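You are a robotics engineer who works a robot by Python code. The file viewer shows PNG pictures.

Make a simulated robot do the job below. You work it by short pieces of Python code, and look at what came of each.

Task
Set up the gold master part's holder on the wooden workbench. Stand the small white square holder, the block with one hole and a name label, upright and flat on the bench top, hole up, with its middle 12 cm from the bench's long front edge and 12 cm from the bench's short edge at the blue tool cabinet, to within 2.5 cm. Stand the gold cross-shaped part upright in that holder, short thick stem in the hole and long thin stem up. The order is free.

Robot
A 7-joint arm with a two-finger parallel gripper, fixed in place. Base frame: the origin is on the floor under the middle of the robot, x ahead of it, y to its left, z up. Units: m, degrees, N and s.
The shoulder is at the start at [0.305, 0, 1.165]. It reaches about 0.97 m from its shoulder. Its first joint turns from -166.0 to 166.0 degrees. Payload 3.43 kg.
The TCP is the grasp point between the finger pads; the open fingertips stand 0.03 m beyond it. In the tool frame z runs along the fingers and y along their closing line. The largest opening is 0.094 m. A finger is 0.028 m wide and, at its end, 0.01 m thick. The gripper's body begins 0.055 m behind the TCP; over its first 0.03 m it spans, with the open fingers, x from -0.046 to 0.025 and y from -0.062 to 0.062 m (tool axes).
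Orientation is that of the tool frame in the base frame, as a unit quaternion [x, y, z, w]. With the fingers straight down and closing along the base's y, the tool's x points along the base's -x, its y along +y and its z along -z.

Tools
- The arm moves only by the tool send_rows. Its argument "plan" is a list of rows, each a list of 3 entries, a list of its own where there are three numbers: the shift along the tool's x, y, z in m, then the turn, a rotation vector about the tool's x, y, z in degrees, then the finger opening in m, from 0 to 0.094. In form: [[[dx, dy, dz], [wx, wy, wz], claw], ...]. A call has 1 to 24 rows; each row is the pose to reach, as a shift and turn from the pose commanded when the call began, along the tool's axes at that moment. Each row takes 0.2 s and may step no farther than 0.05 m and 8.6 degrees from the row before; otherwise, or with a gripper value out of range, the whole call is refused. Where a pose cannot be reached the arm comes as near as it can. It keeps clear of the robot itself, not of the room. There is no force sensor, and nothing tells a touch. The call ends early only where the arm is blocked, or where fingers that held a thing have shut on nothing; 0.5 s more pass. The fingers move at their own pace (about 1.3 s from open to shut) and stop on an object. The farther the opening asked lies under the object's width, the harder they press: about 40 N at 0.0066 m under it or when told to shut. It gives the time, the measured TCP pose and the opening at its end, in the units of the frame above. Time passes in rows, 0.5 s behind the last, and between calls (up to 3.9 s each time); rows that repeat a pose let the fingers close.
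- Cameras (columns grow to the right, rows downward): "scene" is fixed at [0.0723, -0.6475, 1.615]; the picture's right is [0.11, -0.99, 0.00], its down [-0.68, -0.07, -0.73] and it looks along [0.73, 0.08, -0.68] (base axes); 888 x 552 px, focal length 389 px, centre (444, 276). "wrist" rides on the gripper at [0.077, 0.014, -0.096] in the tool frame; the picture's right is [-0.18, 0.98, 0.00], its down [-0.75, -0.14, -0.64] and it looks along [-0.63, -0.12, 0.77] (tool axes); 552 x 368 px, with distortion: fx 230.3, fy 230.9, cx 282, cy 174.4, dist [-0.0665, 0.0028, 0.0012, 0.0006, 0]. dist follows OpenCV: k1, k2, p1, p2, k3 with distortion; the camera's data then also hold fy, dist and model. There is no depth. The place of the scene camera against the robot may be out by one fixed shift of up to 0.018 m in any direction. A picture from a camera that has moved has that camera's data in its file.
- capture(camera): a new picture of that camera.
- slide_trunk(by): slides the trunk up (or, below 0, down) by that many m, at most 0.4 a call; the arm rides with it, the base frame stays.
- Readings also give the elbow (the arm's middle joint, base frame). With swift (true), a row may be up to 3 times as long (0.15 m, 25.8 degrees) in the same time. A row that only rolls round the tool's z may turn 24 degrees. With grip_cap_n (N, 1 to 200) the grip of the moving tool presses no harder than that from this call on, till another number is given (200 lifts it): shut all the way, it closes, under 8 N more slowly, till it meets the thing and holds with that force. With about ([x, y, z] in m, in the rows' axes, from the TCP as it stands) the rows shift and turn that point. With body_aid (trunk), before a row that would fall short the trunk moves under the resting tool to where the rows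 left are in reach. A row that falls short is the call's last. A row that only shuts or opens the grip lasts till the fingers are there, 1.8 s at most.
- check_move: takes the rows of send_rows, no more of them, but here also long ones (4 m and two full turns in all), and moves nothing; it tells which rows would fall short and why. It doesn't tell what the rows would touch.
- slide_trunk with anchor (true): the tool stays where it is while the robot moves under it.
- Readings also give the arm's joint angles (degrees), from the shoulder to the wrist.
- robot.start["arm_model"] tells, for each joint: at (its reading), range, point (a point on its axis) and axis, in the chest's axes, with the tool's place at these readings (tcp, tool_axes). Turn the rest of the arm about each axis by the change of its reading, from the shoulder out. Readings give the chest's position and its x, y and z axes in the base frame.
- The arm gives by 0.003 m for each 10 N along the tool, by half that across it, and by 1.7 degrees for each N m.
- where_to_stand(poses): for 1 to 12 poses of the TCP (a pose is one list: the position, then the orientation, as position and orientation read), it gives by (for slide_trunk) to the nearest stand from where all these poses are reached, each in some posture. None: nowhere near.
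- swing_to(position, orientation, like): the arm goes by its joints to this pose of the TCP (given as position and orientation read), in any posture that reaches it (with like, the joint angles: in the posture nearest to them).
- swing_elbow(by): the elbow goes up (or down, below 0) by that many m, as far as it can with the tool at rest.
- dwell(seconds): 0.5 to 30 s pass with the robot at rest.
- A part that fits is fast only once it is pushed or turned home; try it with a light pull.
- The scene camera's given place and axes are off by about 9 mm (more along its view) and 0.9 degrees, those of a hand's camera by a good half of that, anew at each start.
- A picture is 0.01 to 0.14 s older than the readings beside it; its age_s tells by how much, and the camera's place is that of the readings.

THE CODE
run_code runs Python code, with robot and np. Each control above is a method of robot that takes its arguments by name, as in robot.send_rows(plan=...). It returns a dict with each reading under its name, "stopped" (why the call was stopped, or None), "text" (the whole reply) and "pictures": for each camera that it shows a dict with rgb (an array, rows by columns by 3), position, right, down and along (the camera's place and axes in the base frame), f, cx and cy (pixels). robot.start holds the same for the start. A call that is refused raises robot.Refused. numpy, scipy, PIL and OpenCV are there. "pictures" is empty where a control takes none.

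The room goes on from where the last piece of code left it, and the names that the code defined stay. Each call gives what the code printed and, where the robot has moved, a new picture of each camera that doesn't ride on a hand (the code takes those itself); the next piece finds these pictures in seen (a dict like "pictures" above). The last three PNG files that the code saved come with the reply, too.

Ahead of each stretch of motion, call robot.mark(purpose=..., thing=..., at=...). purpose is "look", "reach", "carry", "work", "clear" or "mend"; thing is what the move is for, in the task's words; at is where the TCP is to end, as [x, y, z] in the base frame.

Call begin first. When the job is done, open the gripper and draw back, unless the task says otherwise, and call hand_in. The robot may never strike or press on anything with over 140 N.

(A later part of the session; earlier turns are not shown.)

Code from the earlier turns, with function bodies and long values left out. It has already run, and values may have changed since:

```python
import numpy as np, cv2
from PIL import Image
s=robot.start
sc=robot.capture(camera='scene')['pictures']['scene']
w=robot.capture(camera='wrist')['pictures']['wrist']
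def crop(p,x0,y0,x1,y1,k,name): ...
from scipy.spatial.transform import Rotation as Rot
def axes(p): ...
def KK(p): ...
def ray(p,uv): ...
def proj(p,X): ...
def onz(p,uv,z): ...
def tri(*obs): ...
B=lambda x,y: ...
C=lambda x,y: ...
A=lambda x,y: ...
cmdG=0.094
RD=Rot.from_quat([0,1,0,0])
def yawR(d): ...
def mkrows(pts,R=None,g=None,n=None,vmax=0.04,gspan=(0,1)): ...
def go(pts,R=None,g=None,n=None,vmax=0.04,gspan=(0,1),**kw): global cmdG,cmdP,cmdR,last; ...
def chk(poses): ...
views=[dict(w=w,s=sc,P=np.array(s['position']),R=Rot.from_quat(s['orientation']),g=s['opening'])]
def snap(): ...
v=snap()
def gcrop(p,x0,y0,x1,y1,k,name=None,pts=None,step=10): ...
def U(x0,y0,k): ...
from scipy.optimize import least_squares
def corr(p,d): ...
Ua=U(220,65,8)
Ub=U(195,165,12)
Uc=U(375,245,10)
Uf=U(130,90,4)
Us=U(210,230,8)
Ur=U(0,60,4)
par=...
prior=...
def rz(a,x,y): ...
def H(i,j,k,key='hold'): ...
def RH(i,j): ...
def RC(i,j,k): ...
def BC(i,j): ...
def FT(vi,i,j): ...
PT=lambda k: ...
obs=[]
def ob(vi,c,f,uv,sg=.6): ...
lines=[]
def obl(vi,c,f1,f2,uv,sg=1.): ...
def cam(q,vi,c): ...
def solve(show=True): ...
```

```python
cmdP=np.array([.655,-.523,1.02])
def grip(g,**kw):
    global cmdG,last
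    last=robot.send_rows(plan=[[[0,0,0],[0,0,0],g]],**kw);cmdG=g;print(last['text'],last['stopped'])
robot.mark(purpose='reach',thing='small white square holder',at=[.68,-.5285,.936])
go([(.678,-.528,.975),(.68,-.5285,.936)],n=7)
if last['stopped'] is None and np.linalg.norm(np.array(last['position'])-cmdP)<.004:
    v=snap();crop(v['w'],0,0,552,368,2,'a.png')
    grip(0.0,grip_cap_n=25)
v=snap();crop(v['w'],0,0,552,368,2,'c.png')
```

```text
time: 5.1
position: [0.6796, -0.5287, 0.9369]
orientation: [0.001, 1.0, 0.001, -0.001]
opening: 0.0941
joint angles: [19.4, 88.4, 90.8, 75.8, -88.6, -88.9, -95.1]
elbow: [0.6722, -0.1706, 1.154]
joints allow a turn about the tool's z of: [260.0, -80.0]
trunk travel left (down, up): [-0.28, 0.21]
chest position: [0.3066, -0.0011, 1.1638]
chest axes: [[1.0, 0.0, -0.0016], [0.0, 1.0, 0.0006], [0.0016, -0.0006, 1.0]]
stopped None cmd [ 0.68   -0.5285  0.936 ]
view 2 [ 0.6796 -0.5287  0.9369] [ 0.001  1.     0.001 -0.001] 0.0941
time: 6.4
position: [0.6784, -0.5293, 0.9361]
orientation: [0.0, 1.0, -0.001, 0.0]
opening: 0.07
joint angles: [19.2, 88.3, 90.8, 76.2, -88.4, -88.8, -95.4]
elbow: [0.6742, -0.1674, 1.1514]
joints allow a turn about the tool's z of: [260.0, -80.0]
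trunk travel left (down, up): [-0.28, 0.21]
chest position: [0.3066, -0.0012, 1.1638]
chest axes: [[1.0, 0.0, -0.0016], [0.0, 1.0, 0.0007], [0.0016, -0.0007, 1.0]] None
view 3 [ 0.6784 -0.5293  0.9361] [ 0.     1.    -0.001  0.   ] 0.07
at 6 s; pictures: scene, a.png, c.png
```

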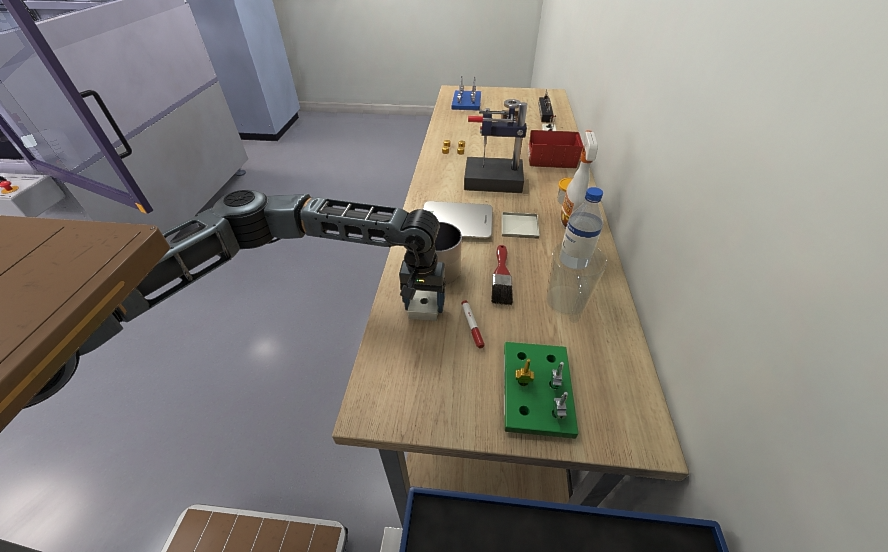

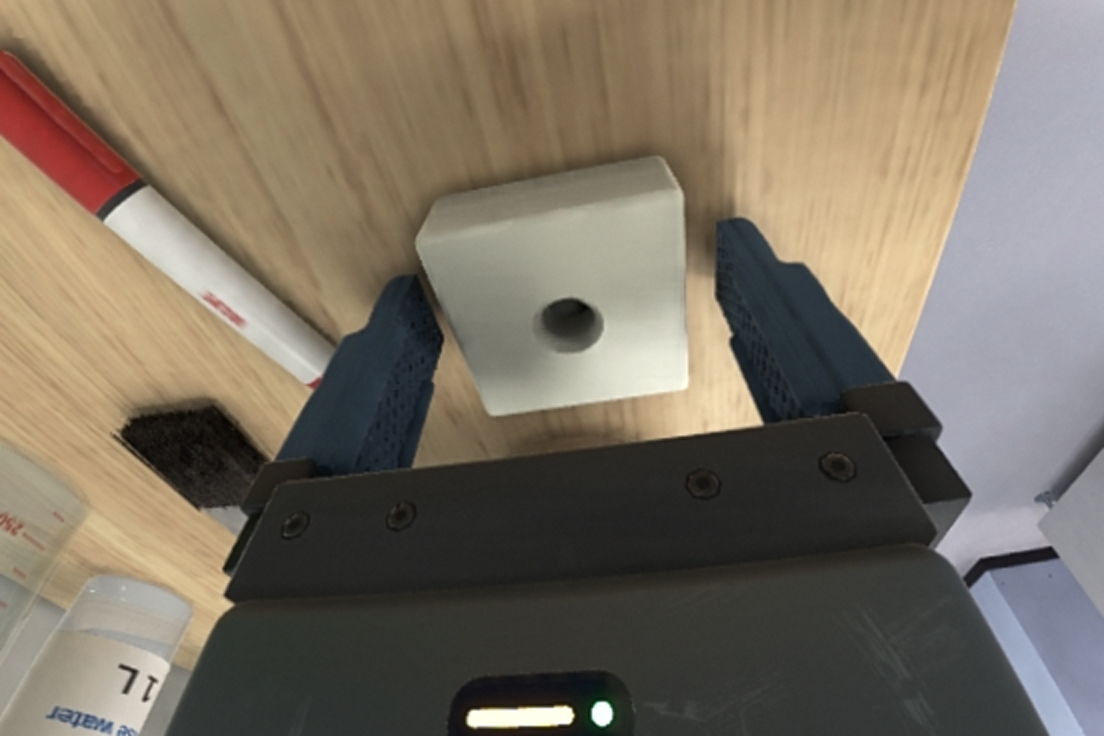

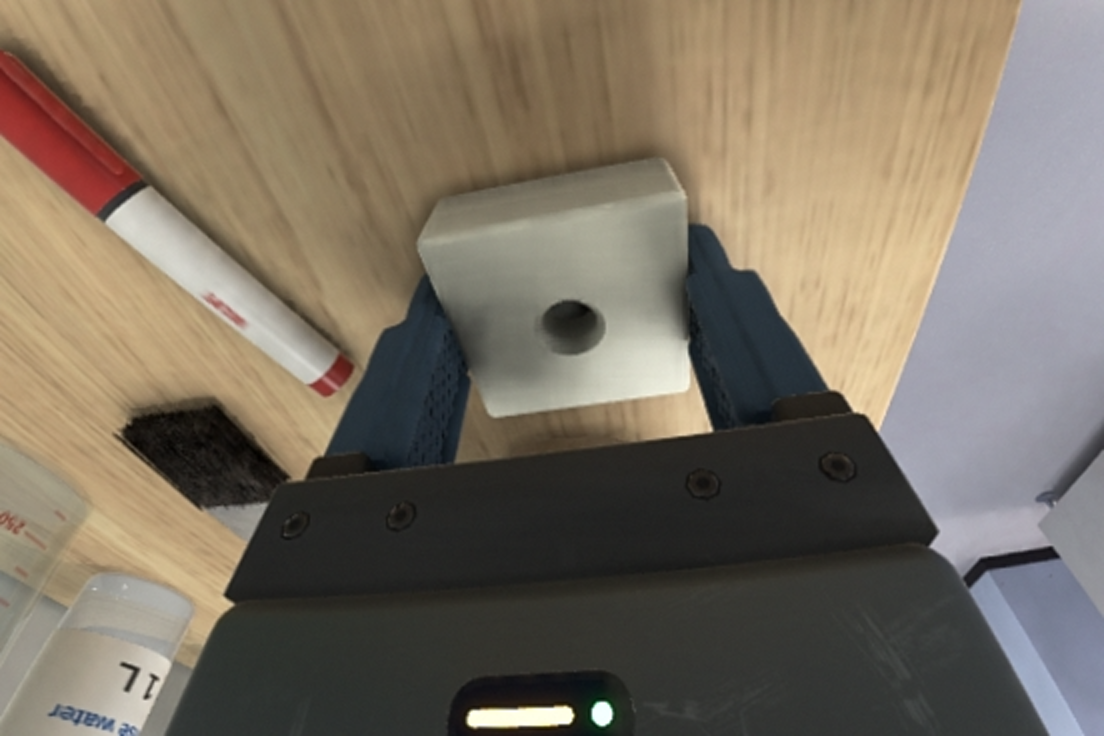

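```python
for k,uv in {(-1,-1,1):(413,241),(-1,1,1):(685,188),(1,1,1):(689,389),(1,-1,1):(489,417),(0,0,1):(569,324),(-1,-1,0):(435,197),(-1,1,0):(663,154)}.items(): ob(2,'w',H(*k),C(*uv),.8)
for uv in [(1016,2),(962,190),(901,372)]: obl(2,'w',BC(0,0),BC(1,0),C(*uv),1.5)
prior['hold']=(np.array([.68,-.5285,0,.070,.028]),np.array([1,1,1,.0006,1]))
solve()
b=par['bench'];T=b[:2]+rz(b[3],.12,-.12);print('target',T)
```

```text
dw [-0.0024 -0.0003 -0.0031 -0.0002  0.0069  0.0047] +- [0.0005 0.0008 0.0016 0.0024 0.0024 0.0027]
ds [-0.     -0.0033 -0.013  -0.026  -0.0032  0.0073] +- [0.004  0.0028 0.0026 0.0031 0.0044 0.003 ]
fin [0.0135 0.0303 0.0005] +- [0.0003 0.001  0.0004]
hold [ 0.6808 -0.529   0.0026  0.069   0.0279] +- [0.001  0.0004 0.0043 0.0004 0.0007]
bench [ 0.351  -0.3994  0.8979  0.0004  0.644   1.8736] +- [0.0017 0.0016 0.0018 0.0038 0.0028 0.0158]
rack [ 0.4911 -0.789   0.0006  0.062   0.0617  0.0197  0.0971  0.066 ] +- [0.0012 0.0015 0.0055 0.0005 0.0012 0.0009 0.0005 0.0006]
tip [ 0.4916 -0.7581  0.9945] +- [0.0014 0.0019 0.0021]
rms 0.4710858576953051 [] [-0.6 -0.6 -0.2 -0.5 -0.7 -0.8  0.8  0.7 -0. ]
target [ 0.4711 -0.5194]
at 6 s; pictures: none, as the robot has not moved
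```

```python
tx,ty=.470,-.5194
robot.mark(purpose='carry',thing='small white square holder',at=[tx,ty,.9355])
go([(.676,-.5285,.958),(.64,-.527,.975),(.51,-.521,.975),(tx+.002,ty,.955),(tx,ty,.9355)],n=14)
v=snap();crop(v['w'],0,0,552,368,2,'c.png')
```

```text
time: 9.0
position: [0.4792, -0.5194, 0.9672]
orientation: [0.0, 1.0, -0.001, 0.004]
opening: 0.0471
joint angles: [25.1, 87.6, 86.4, 100.6, -87.8, -94.1, -125.5]
elbow: [0.6564, -0.2065, 1.1511]
joints allow a turn about the tool's z of: [290.0, -50.0]
trunk travel left (down, up): [-0.28, 0.21]
chest position: [0.3064, -0.0012, 1.1639]
chest axes: [[1.0, 0.0002, -0.0014], [-0.0002, 1.0, 0.0007], [0.0014, -0.0007, 1.0]]
stopped in row 11: the held thing left the tool; the commanded pose is now the measured one
stopped stopped in row 11: the held thing left the tool; the commanded pose is now the measured one cmd [ 0.47   -0.5194  0.9355]
view 4 [ 0.4792 -0.5194  0.9672] [ 0.     1.    -0.001  0.004] 0.0471
at 9 s; pictures: scene, c.png
```

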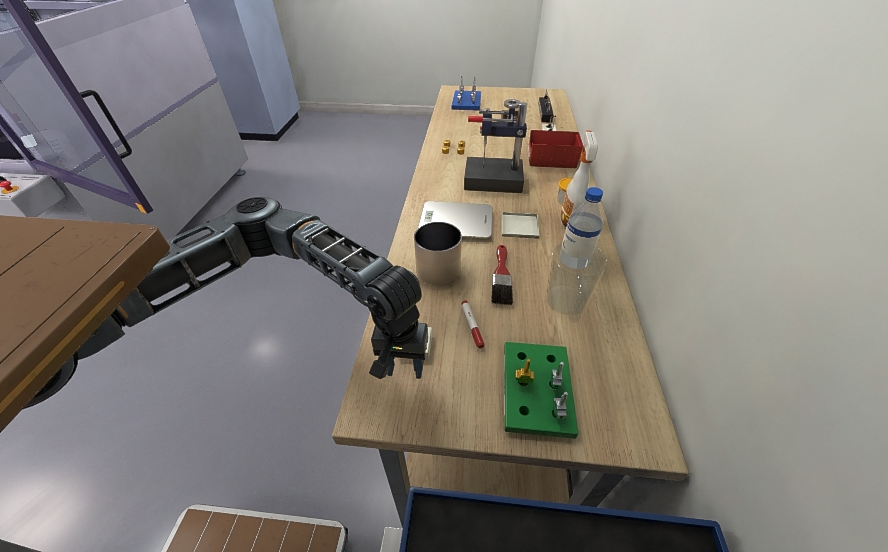

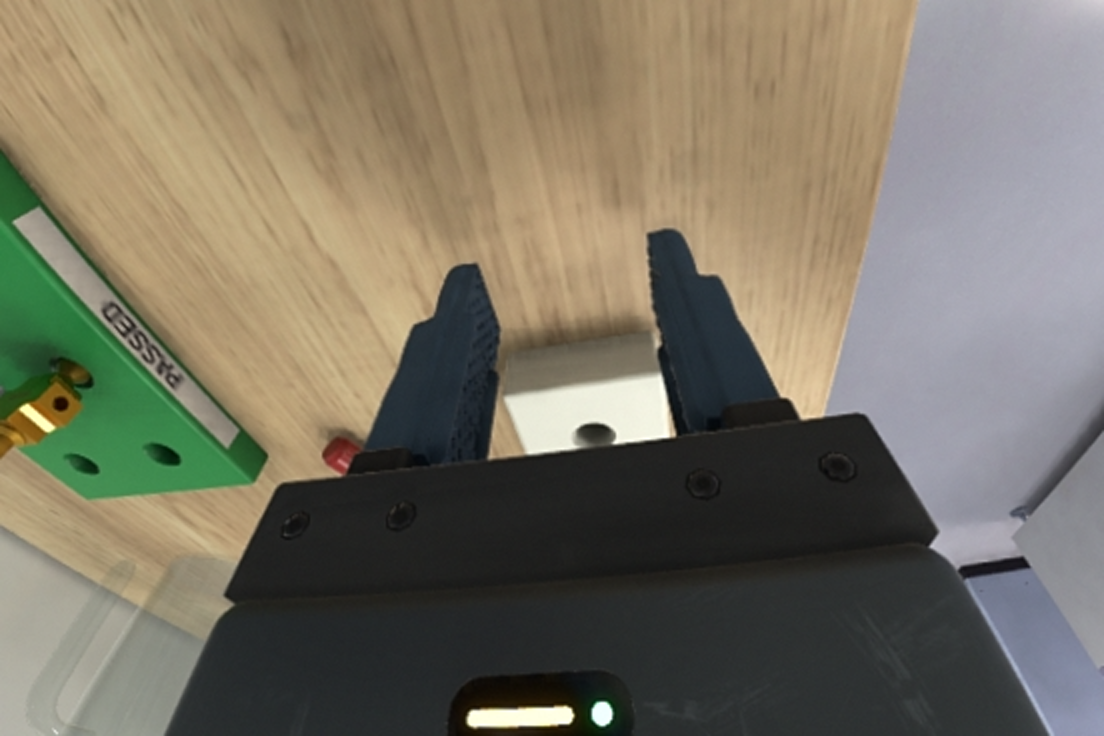

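```python
v=snap();crop(v['w'],0,0,552,368,2,'c.png')
gcrop(v['w'],235,150,350,240,8,'a.png')
gcrop(v['s'],360,300,460,390,8,'b.png')
c4=corr(views[4]['w'],par['dw']);zb=par['bench'][2];zt=zb+par['hold'][4]
print(onz(c4,C(595,435),zt),onz(c4,C(503,396),zt),onz(c4,C(661,371),zt),onz(c4,C(511,352),zb),onz(c4,C(653,331),zb),onz(c4,C(527,454),zt),onz(c4,C(668,436),zt))
```

```text
view 5 [ 0.4792 -0.5194  0.9672] [ 0.     1.    -0.001  0.004] 0.0471
[ 0.5697 -0.5234  0.9259] [ 0.5361 -0.5586  0.9259] [ 0.5344 -0.4908  0.9259] [ 0.5354 -0.5572  0.8979] [ 0.5356 -0.4898  0.8979] [ 0.5776 -0.5581  0.9259] [ 0.5773 -0.4896  0.9259]
at 10 s; pictures: c.png, a.png, b.png
```

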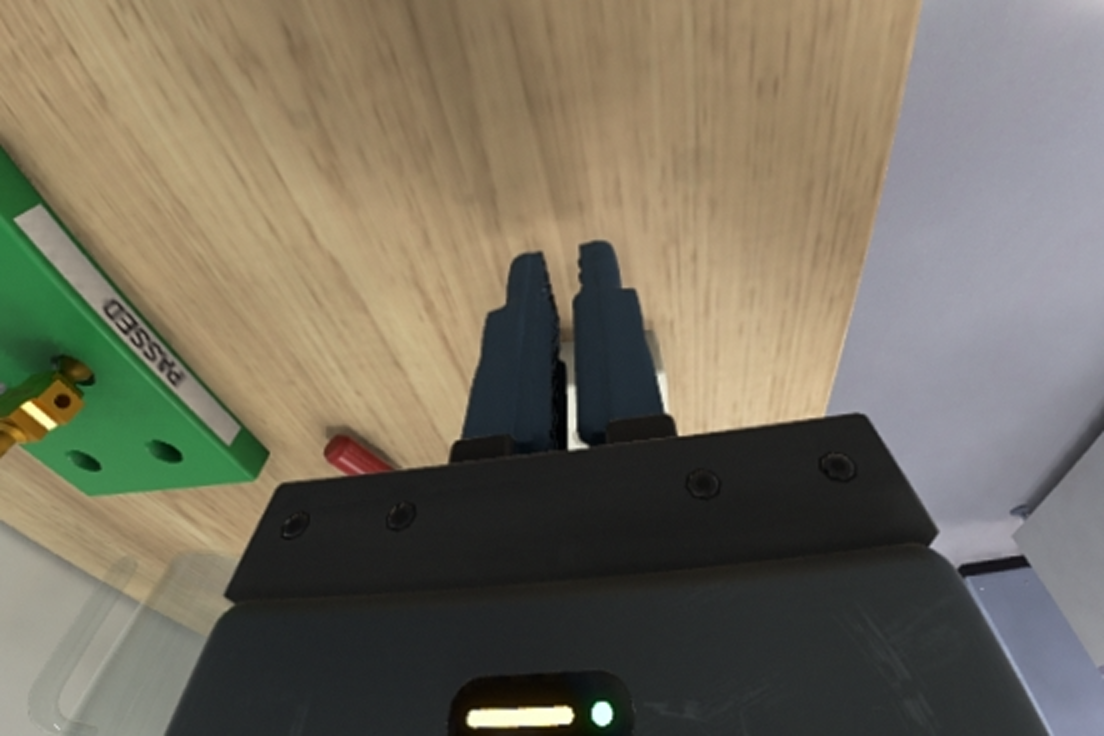

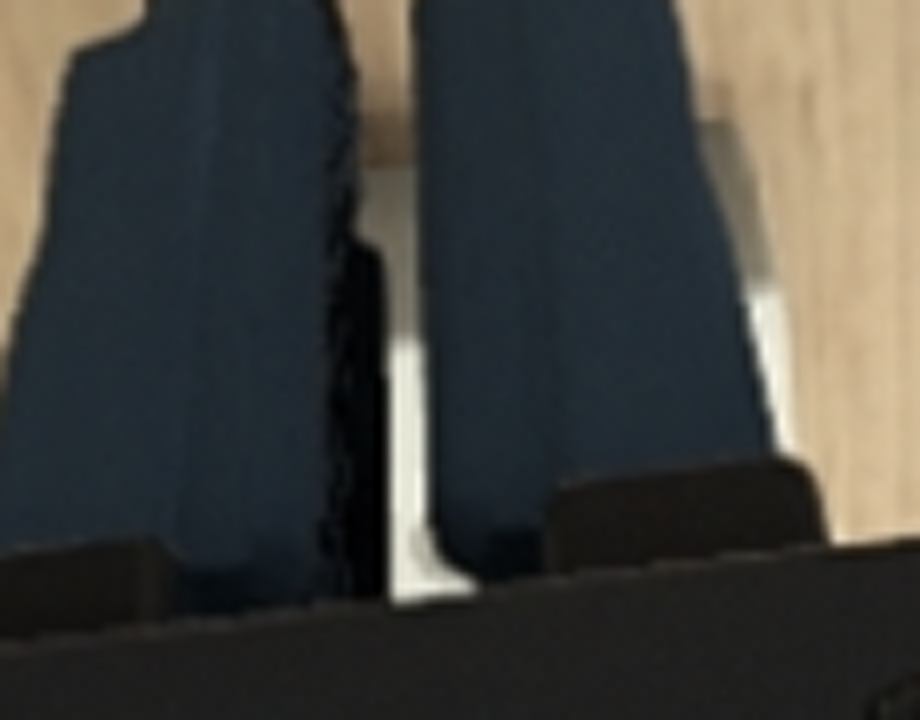

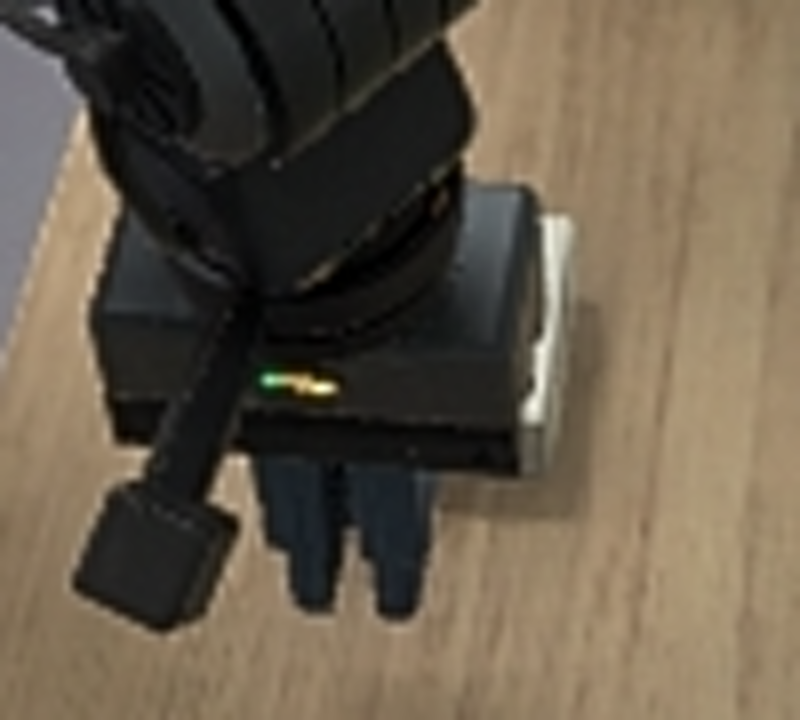

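```python
# tool pose from the wrist camera's data
Ms=[(vv['R'].inv()*Rot.from_matrix(axes(vv['w']))) for vv in views[:5]]
Rtc=Rot.concatenate(Ms).mean();ptc=np.mean([vv['R'].inv().apply(vv['w']['position']-vv['P']) for vv in views[:5]],0)
def toolpose(p):
    R=Rot.from_matrix(axes(p))*Rtc.inv();return np.array(p['position'])-R.apply(ptc),R
P5,R5=toolpose(views[5]['w']);print(P5,R5.as_quat(),ptc)
views[5]['P'],views[5]['R']=P5,R5
cmdP,cmdR,cmdG=P5.copy(),R5,0.094
robot.mark(purpose='mend',thing='small white square holder',at=[.570,-.5238,.933])
go([(.53,-.522,.972),(.566,-.5238,.962),(.570,-.5238,.933)],R=RD,n=13,grip_cap_n=200)
v=snap();crop(v['w'],0,0,552,368,2,'a.png')
```

```text
[ 0.4797 -0.5186  0.968 ] [-0.0002 -1.      0.0028 -0.0052] [ 0.0762  0.0142 -0.0954]
time: 13.5
position: [0.5707, -0.5256, 0.9311]
orientation: [0.001, 1.0, 0.0, 0.0]
opening: 0.0939
joint angles: [20.8, 85.2, 88.5, 91.3, -85.2, -91.7, -111.9]
elbow: [0.6682, -0.1789, 1.132]
joints allow a turn about the tool's z of: [280.0, -60.0]
trunk travel left (down, up): [-0.28, 0.21]
chest position: [0.3065, -0.0012, 1.1637]
chest axes: [[1.0, 0.0, -0.0015], [0.0, 1.0, 0.0007], [0.0015, -0.0007, 1.0]]
stopped None cmd [ 0.57   -0.5238  0.933 ]
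view 6 [ 0.5707 -0.5256  0.9311] [0.001 1.    0.    0.   ] 0.0939
at 13 s; pictures: scene, a.png
```

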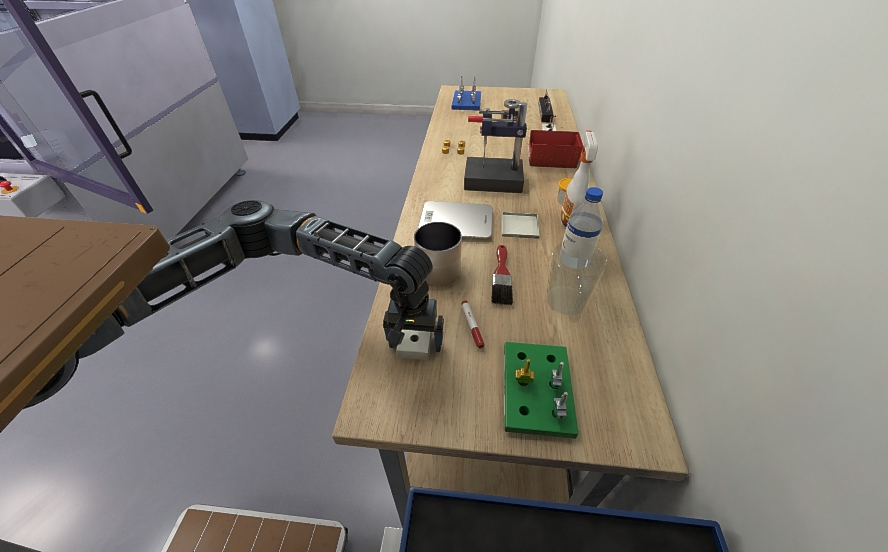

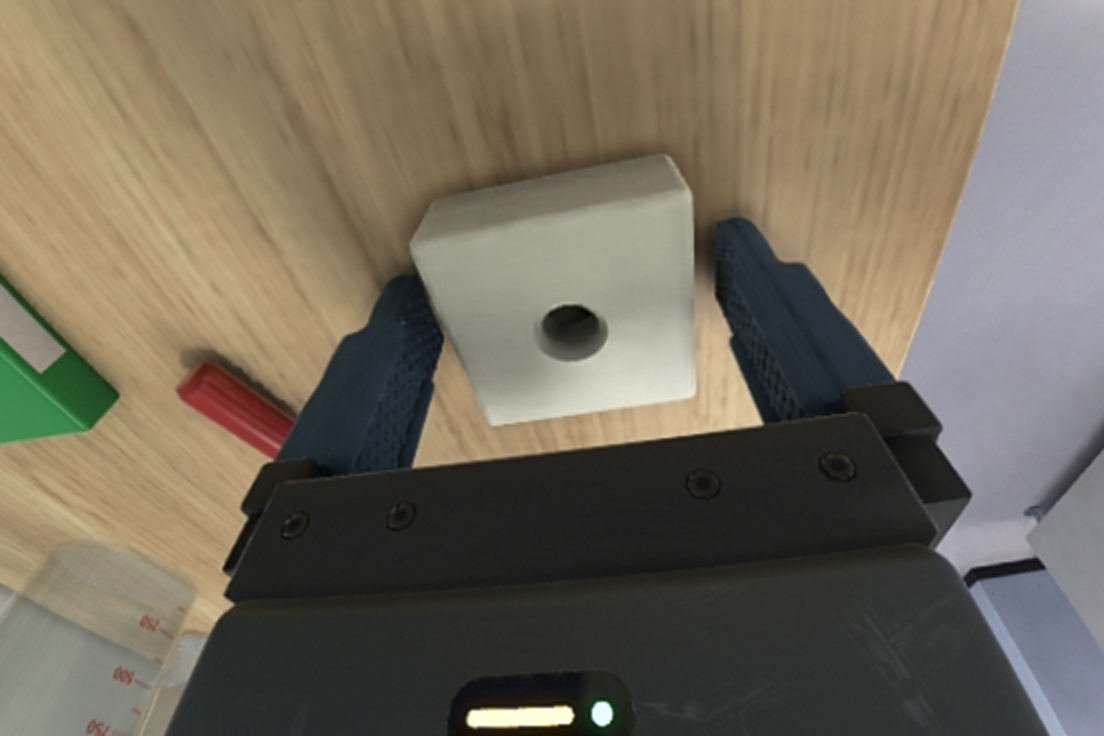

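```python
cmdP=np.array([.5705,-.5252,.9315])
grip(0.0)
v=snap();crop(v['w'],0,0,552,368,2,'a.png')
if .064<last['opening']<.072:
    robot.mark(purpose='carry',thing='small white square holder',at=[.4711,-.5194,.9313])
    go([(.5695,-.5252,.940),(.55,-.524,.946),(.49,-.5205,.946),(.472,-.5194,.940),(.4711,-.5194,.9313)],n=11)
    v=snap();crop(v['w'],0,0,552,368,2,'c.png')
```

```text
time: 14.7
position: [0.5703, -0.5251, 0.9315]
orientation: [0.001, 1.0, 0.001, -0.001]
opening: 0.0738
joint angles: [20.8, 85.2, 88.4, 91.3, -85.2, -91.8, -111.9]
elbow: [0.6682, -0.1789, 1.132]
joints allow a turn about the tool's z of: [280.0, -60.0]
trunk travel left (down, up): [-0.28, 0.21]
chest position: [0.3065, -0.0012, 1.1637]
chest axes: [[1.0, 0.0, -0.0015], [0.0, 1.0, 0.0007], [0.0015, -0.0007, 1.0]] None
view 7 [ 0.5703 -0.5251  0.9315] [ 0.001  1.     0.001 -0.001] 0.0738
at 15 s; pictures: scene, a.png
```

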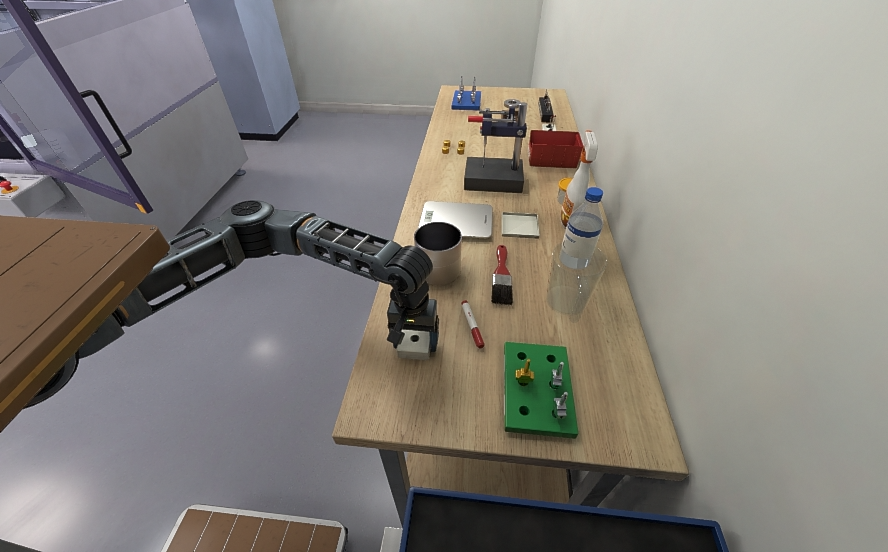

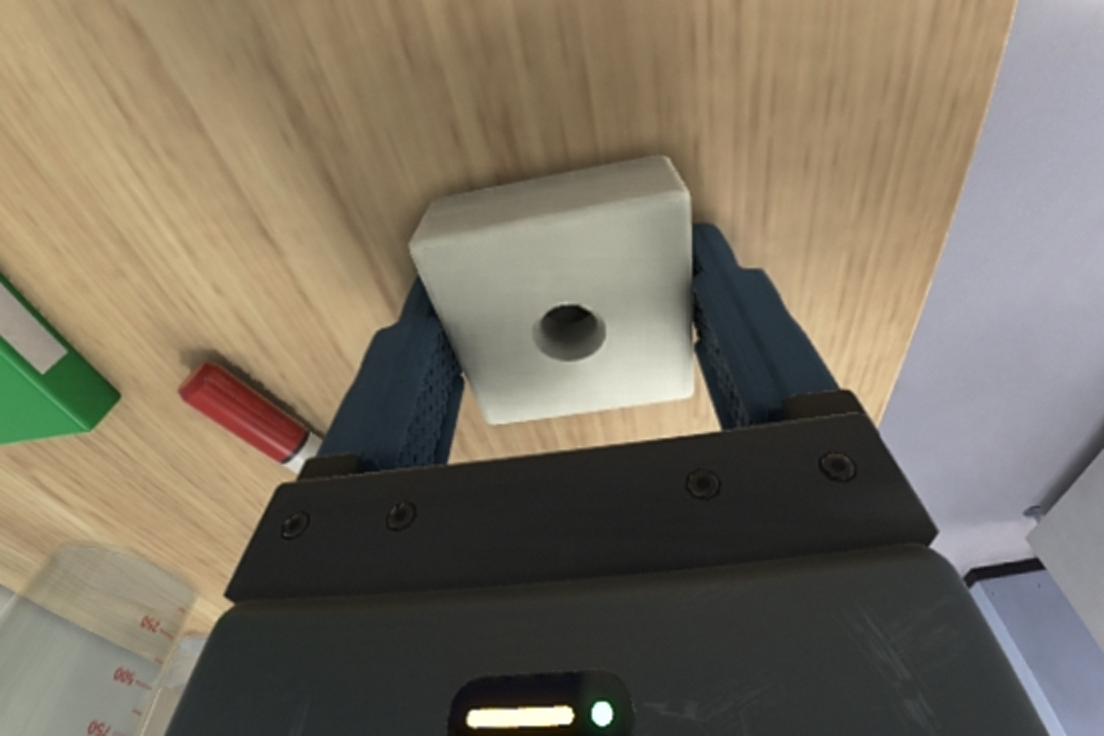

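```python
v=snap()
a=gcrop(views[3]['w'],180,90,400,240,5);b=gcrop(v['w'],180,90,400,240,5)
def gam(im,g=.55): return (255*(im/255.)**g).astype(np.uint8)
Image.fromarray(gam(np.vstack([a,b]))).save('a.png')
Image.fromarray(gam(gcrop(views[5]['w'],220,110,350,240,8))).save('b.png')
Image.fromarray(gam(np.hstack([gcrop(views[3]['s'],395,270,455,330,10),gcrop(v['s'],383,305,443,365,10)]))).save('c.png')
```

```text
view 8 [ 0.5703 -0.5251  0.9315] [ 0.001  1.     0.001 -0.001] 0.0738
at 15 s; pictures: a.png, b.png, c.png
```

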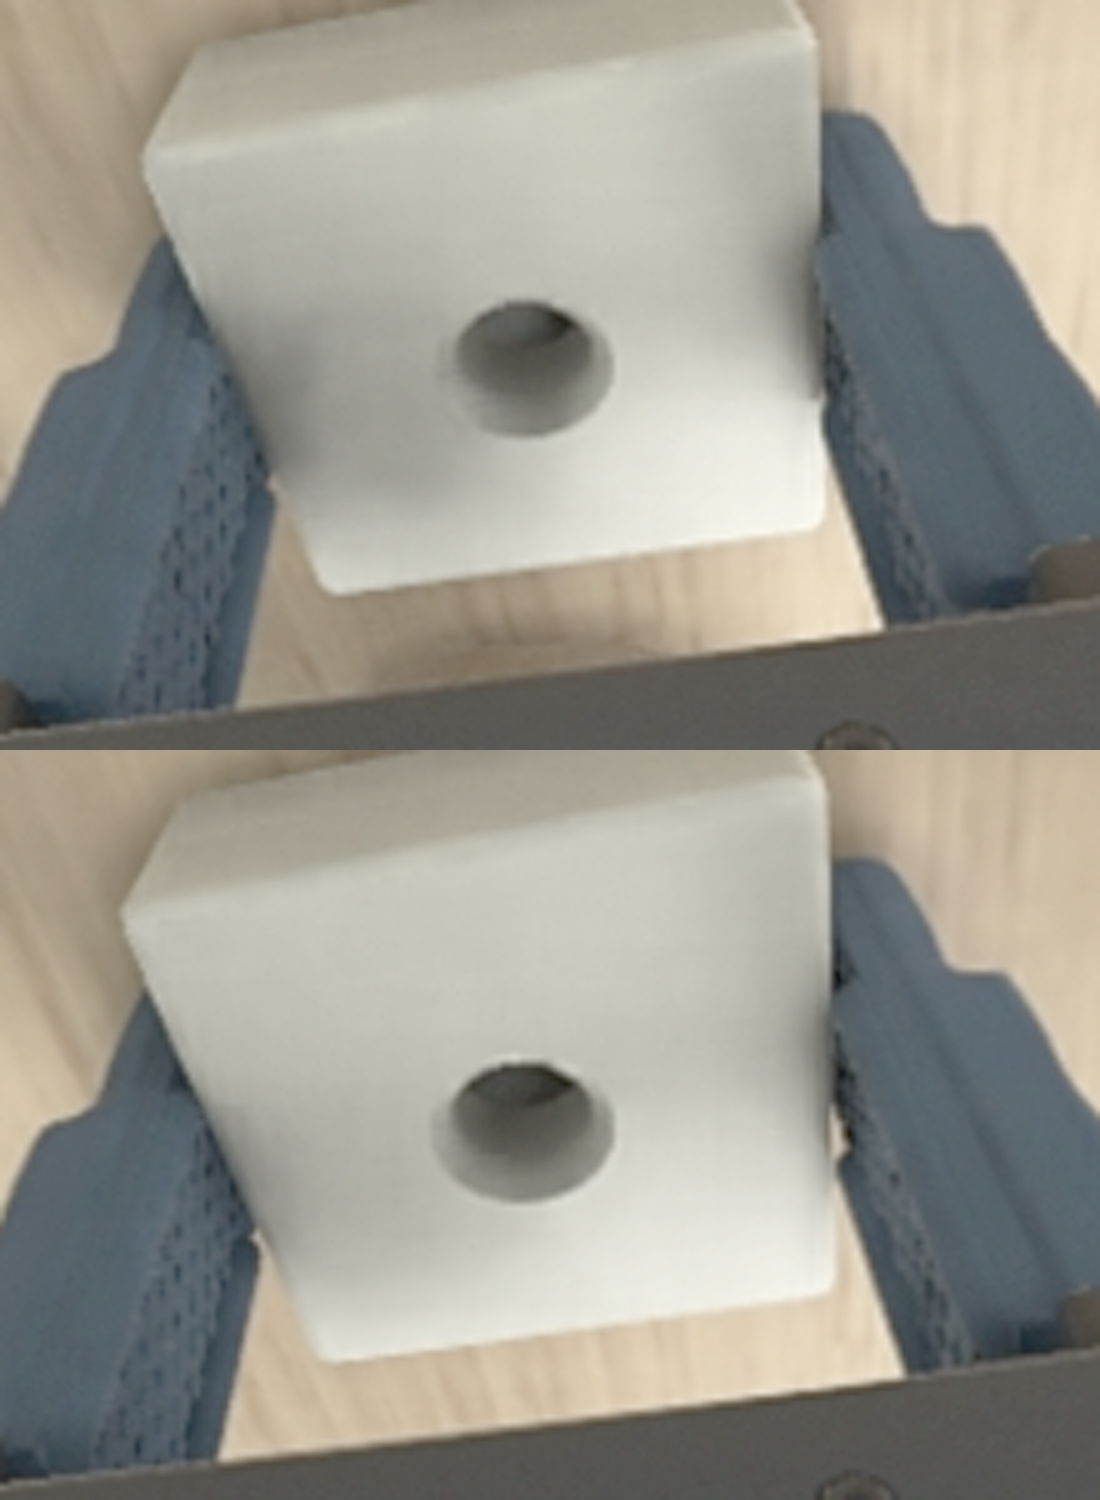

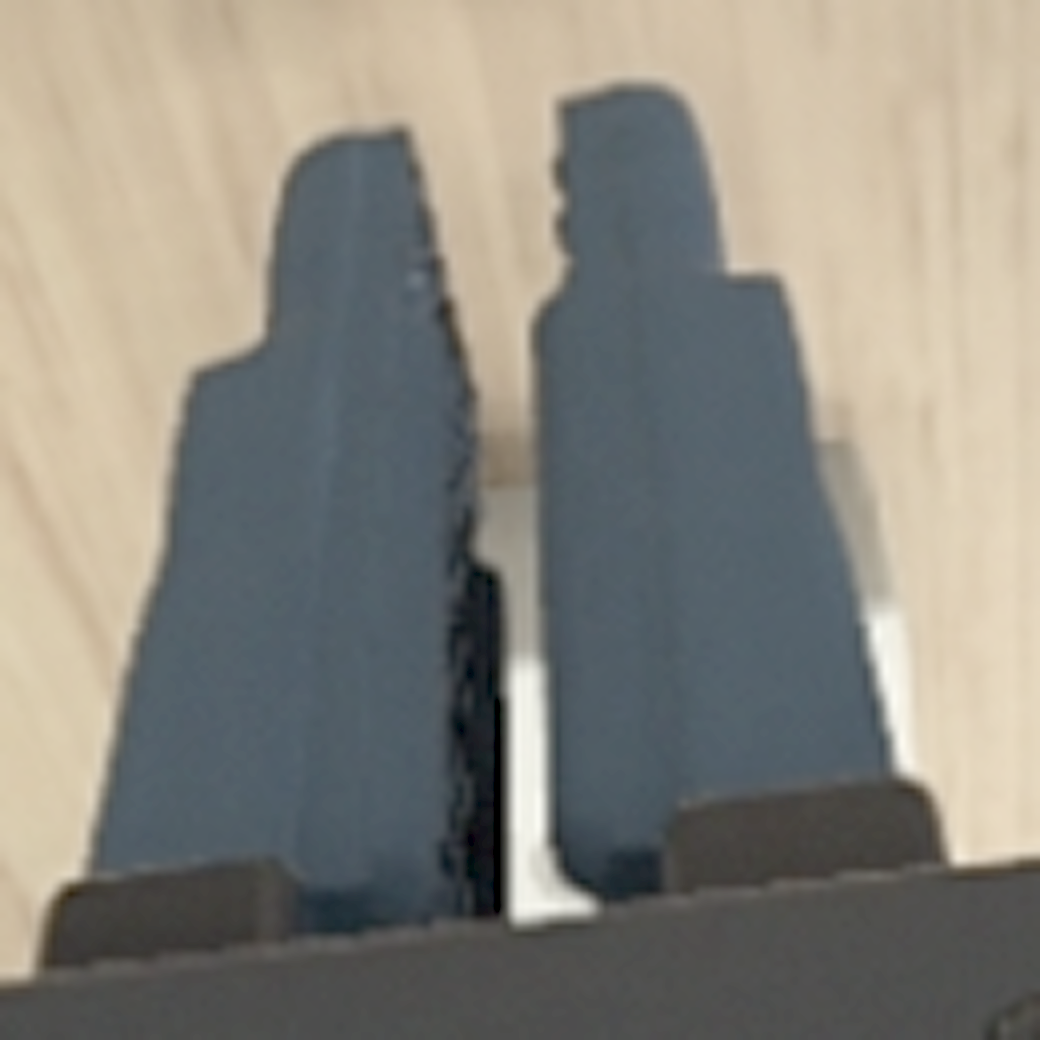

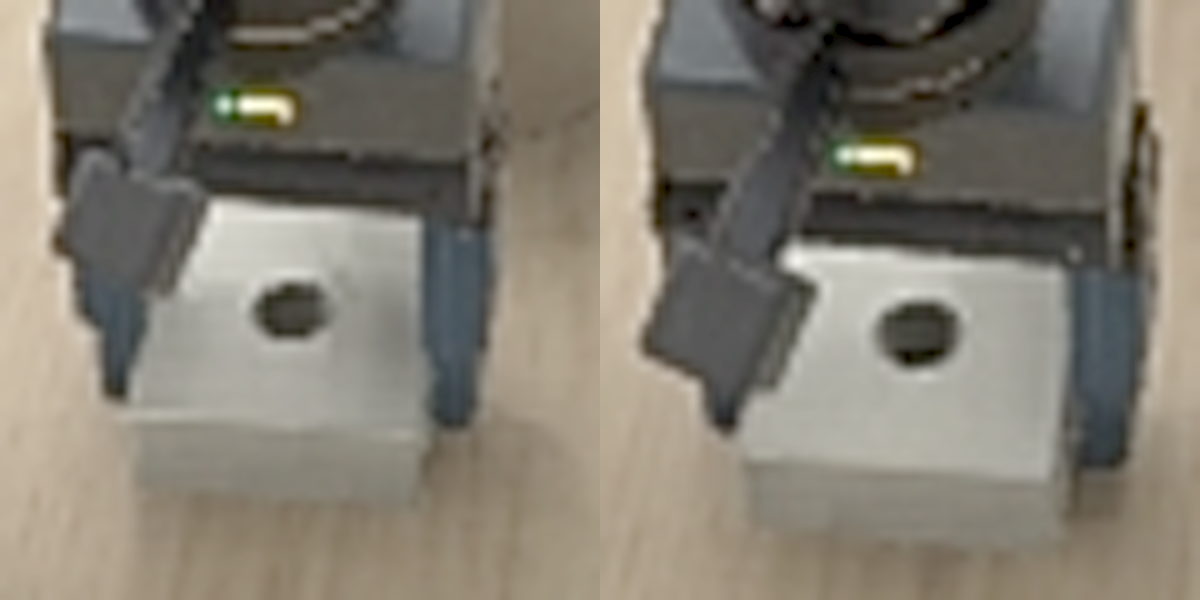

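```python
robot.mark(purpose='carry',thing='small white square holder',at=[.4711,-.5194,.9313])
go([(.5695,-.5252,.938),(.55,-.524,.943),(.49,-.5205,.943),(.472,-.5194,.938),(.4711,-.5194,.9313)],n=11)
v=snap();crop(v['w'],0,0,552,368,2,'c.png')
```

```text
time: 17.4
position: [0.4704, -0.5199, 0.9317]
orientation: [0.0, 1.0, 0.001, -0.001]
opening: 0.0738
joint angles: [25.6, 84.1, 88.2, 101.0, -84.6, -92.9, -126.4]
elbow: [0.6511, -0.2075, 1.1226]
joints allow a turn about the tool's z of: [290.0, -50.0]
trunk travel left (down, up): [-0.28, 0.21]
chest position: [0.3064, -0.0012, 1.1643]
chest axes: [[1.0, 0.0, -0.0014], [0.0, 1.0, 0.0007], [0.0014, -0.0007, 1.0]]
stopped None cmd [ 0.4711 -0.5194  0.9313]
view 9 [ 0.4704 -0.5199  0.9317] [ 0.     1.     0.001 -0.001] 0.0738
at 17 s; pictures: scene, c.png
```

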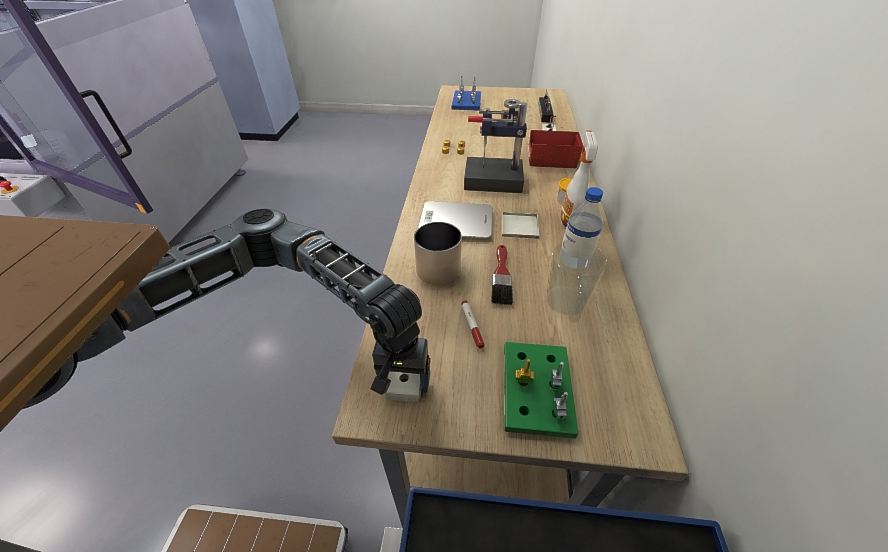

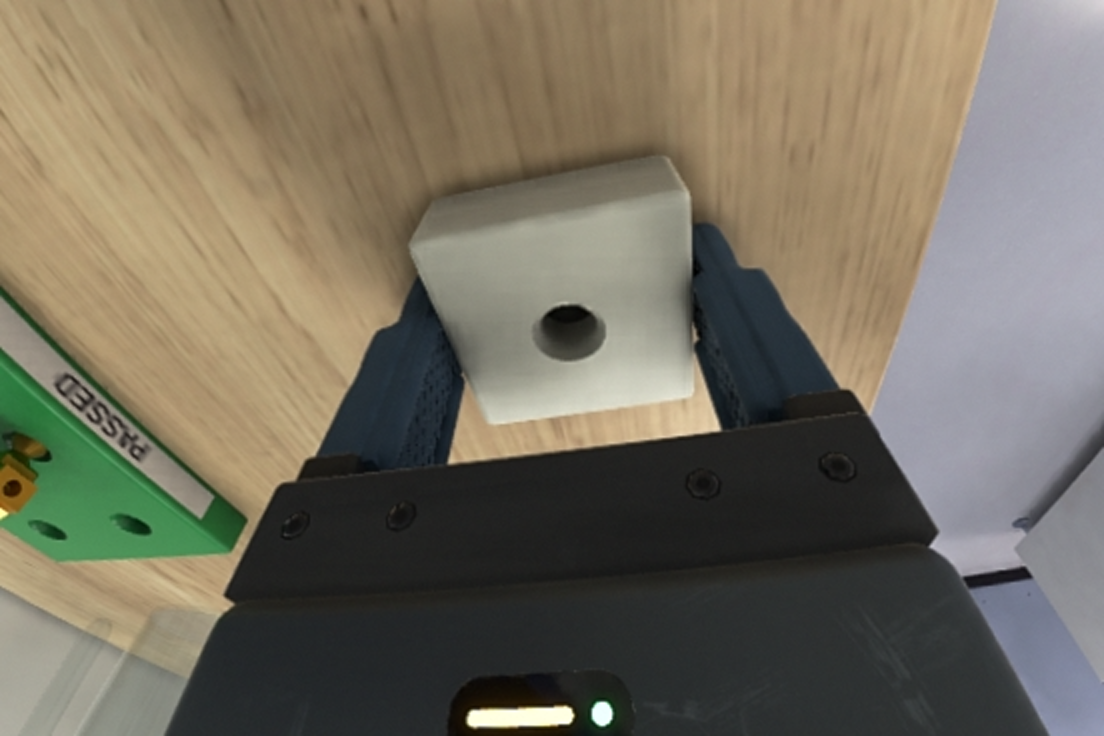

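```python
Image.fromarray(gam(np.hstack([gcrop(views[0]['w'],10,125,70,185,10),gcrop(views[5]['w'],0,170,60,230,10)]),.7)).save('a.png')
Image.fromarray(gam(np.hstack([gcrop(views[9]['w'],0,205,60,265,10),gcrop(views[9]['s'],510,357,540,387,20)]),.7)).save('b.png')
gcrop(views[5]['w'],0,160,150,260,8,'c.png')
```

```text
at 17 s; pictures: a.png, b.png, c.png
```

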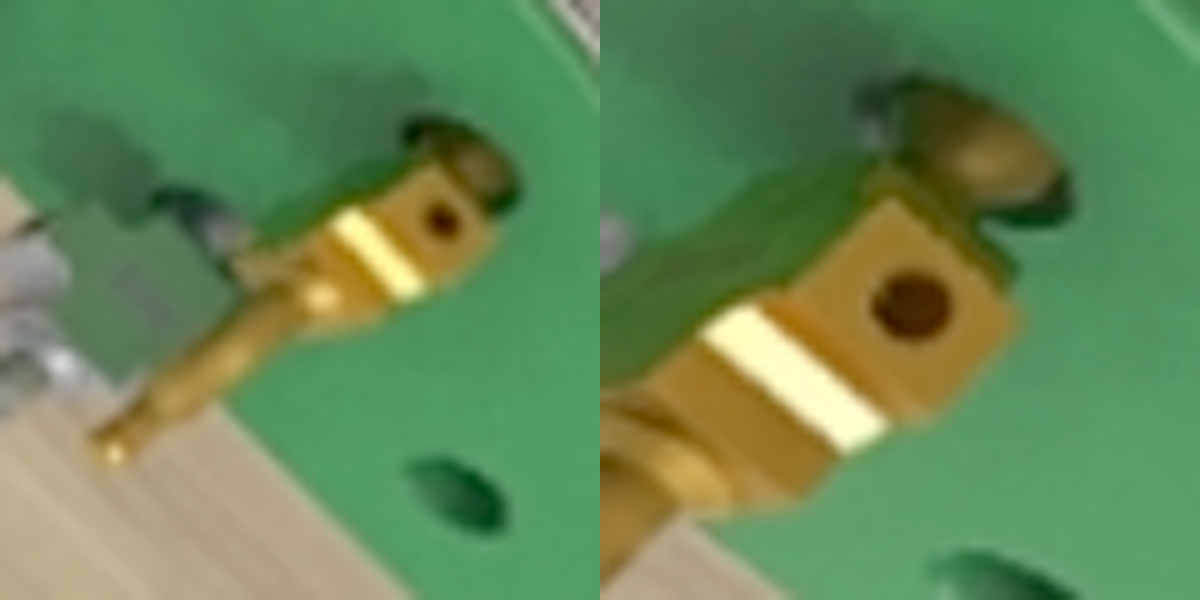

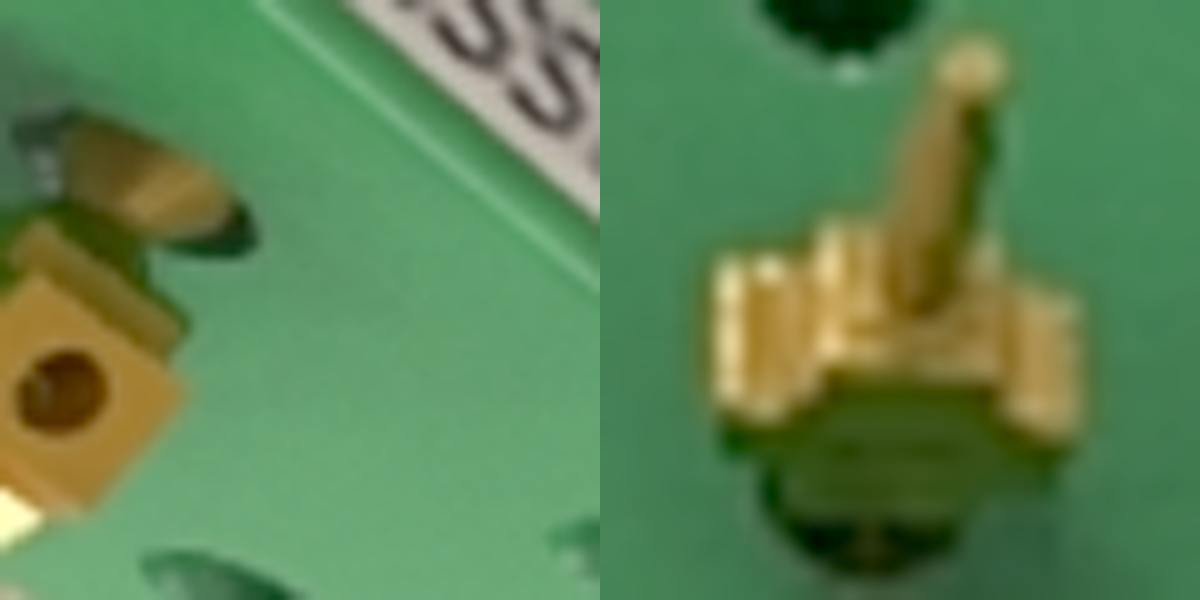

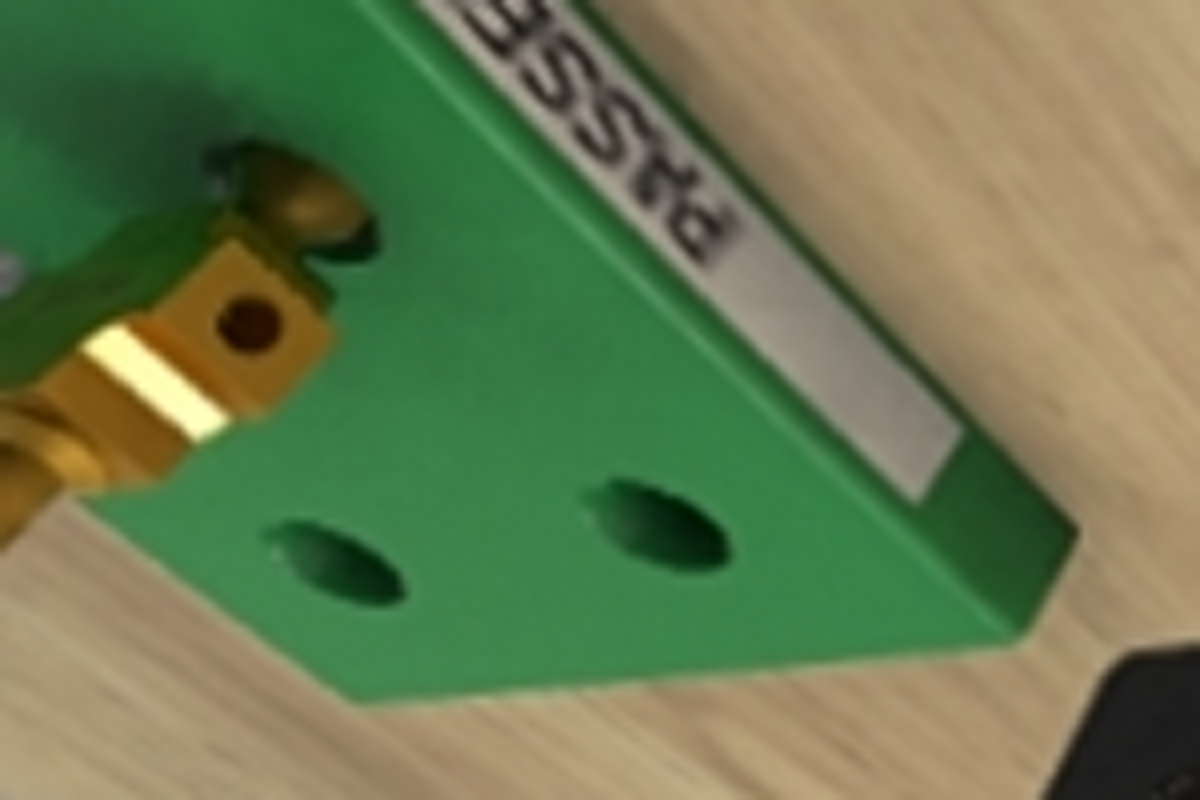

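```python
U0=U(10,125,10);U5=lambda x,y:U(0,170,10)(x-600,y);U9=U(0,205,10);US=lambda x,y:U(510,357,20)(x-600,y);U5b=U(0,160,8)
par['arm']=np.array([.49,-.74,.94])
ob(0,'w',PT('arm'),U0(440,220),.4);ob(5,'w',PT('arm'),U5(912,305),.4);ob(9,'w',PT('arm'),U9(62,392),.4)
ob(5,'w',RH(1,1),U5b(657,525));ob(5,'w',RH(1,-1),U5b(334,562));ob(5,'w',RH(0,1),U5b(292,201));ob(9,'w',RH(0,1),U9(135,183));ob(0,'w',RH(0,1),U0(462,166))
ob(5,'w',RC(1,1,0),U5b(1080,533),1.);ob(5,'w',RC(1,1,1),U5b(1020,643),1.);ob(5,'w',RC(1,-1,1),U5b(358,708),1.)
solve()
W=lambda i:cam(par,i,'w');SC=cam(par,0,'s')
for n,a,b in [('lo-x',(890,195),(35,272)),('lo+x',(1022,315),(188,392)),('hi+x',(935,418),(85,510)),('bot-x',(885,165),(40,215)),('bot+x',(1018,268),(190,322))]:
    print(n,*tri((W(5),U5(*a)),(W(9),U9(*b))))
def onpl(p,uv,ax,val):
    o,d=ray(p,uv);return o+d*(val-o[ax])/d[ax]
ya=par['arm'][1]
for a in [(890,195),(1022,315),(935,418),(790,295)]: print(onpl(W(5),U5(*a),1,ya))
for a in [(715,415),(722,455),(1078,440),(1065,485),(820,372),(1000,385),(790,515),(965,525)]: print('s',onpl(SC,US(*a),0,par['arm'][0]-.006))
```

```text
dw [-0.0023 -0.0004 -0.0031 -0.0009  0.0066  0.0044] +- [0.0005 0.0008 0.0016 0.0022 0.0023 0.0024]
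ds [-0.0002 -0.0038 -0.0125 -0.0263 -0.0033  0.0059] +- [0.0038 0.0027 0.0023 0.003  0.0042 0.0028]
fin [0.0135 0.0303 0.0005] +- [0.0003 0.001  0.0004]
hold [ 0.6806 -0.5289  0.0027  0.0689  0.0279] +- [0.001  0.0004 0.0042 0.0004 0.0006]
bench [ 0.3511 -0.4001  0.8984  0.0016  0.6434  1.8714] +- [0.0016 0.0015 0.0017 0.0036 0.0026 0.0156]
rack [ 0.4913 -0.7888  0.0027  0.062   0.0616  0.0202  0.097   0.0659] +- [0.0011 0.0013 0.0051 0.0004 0.0009 0.0007 0.0004 0.0006]
tip [ 0.4917 -0.7579  0.9951] +- [0.0014 0.0017 0.002 ]
arm [ 0.4911 -0.741   0.9416] +- [0.0014 0.0024 0.002 ]
rms 0.46062944189726557 [] [-0.5 -0.6 -0.2 -0.5 -0.7 -0.8  0.9  0.7  0.1]
lo-x [ 0.4836 -0.7412  0.9358] [0.0001, 0.0001]
lo+x [ 0.4977 -0.7392  0.937 ] [0.0001, 0.0001]
hi+x [ 0.4999 -0.7437  0.9463] [0.0002, 0.0002]
bot-x [ 0.4862 -0.7551  0.9266] [0.0, 0.0]
bot+x [ 0.4987 -0.7493  0.9286] [0.0, 0.0]
[ 0.4834 -0.741   0.936 ]
[ 0.4983 -0.741   0.9361]
[ 0.499  -0.741   0.9476]
[ 0.4836 -0.741   0.9475]
s [ 0.4851 -0.7403  0.9414]
s [ 0.4851 -0.7419  0.9341]
s [ 0.4851 -0.7756  0.9429]
s [ 0.4851 -0.7756  0.9344]
s [ 0.4851 -0.7494  0.951 ]
s [ 0.4851 -0.7667  0.9515]
s [ 0.4851 -0.7499  0.9241]
s [ 0.4851 -0.7671  0.9252]
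at 17 s; pictures: none, as the robot has not moved
```

```python
avg=dict(rgb=np.mean([views[i]['w']['rgb'].astype(np.float32) for i in (0,1)],0))
def enh(im): return np.clip((im-10)*3.5,0,255).astype(np.uint8)
Image.fromarray(enh(gcrop(avg,135,125,235,245,9))).save('a.png')
Image.fromarray(enh(gcrop(avg,345,100,455,220,9))).save('b.png')
Image.fromarray(enh(gcrop(dict(rgb=views[4]['w']['rgb'].astype(np.float32)),175,105,400,240,6))).save('c.png')
```

```text
at 17 s; pictures: a.png, b.png, c.png
```

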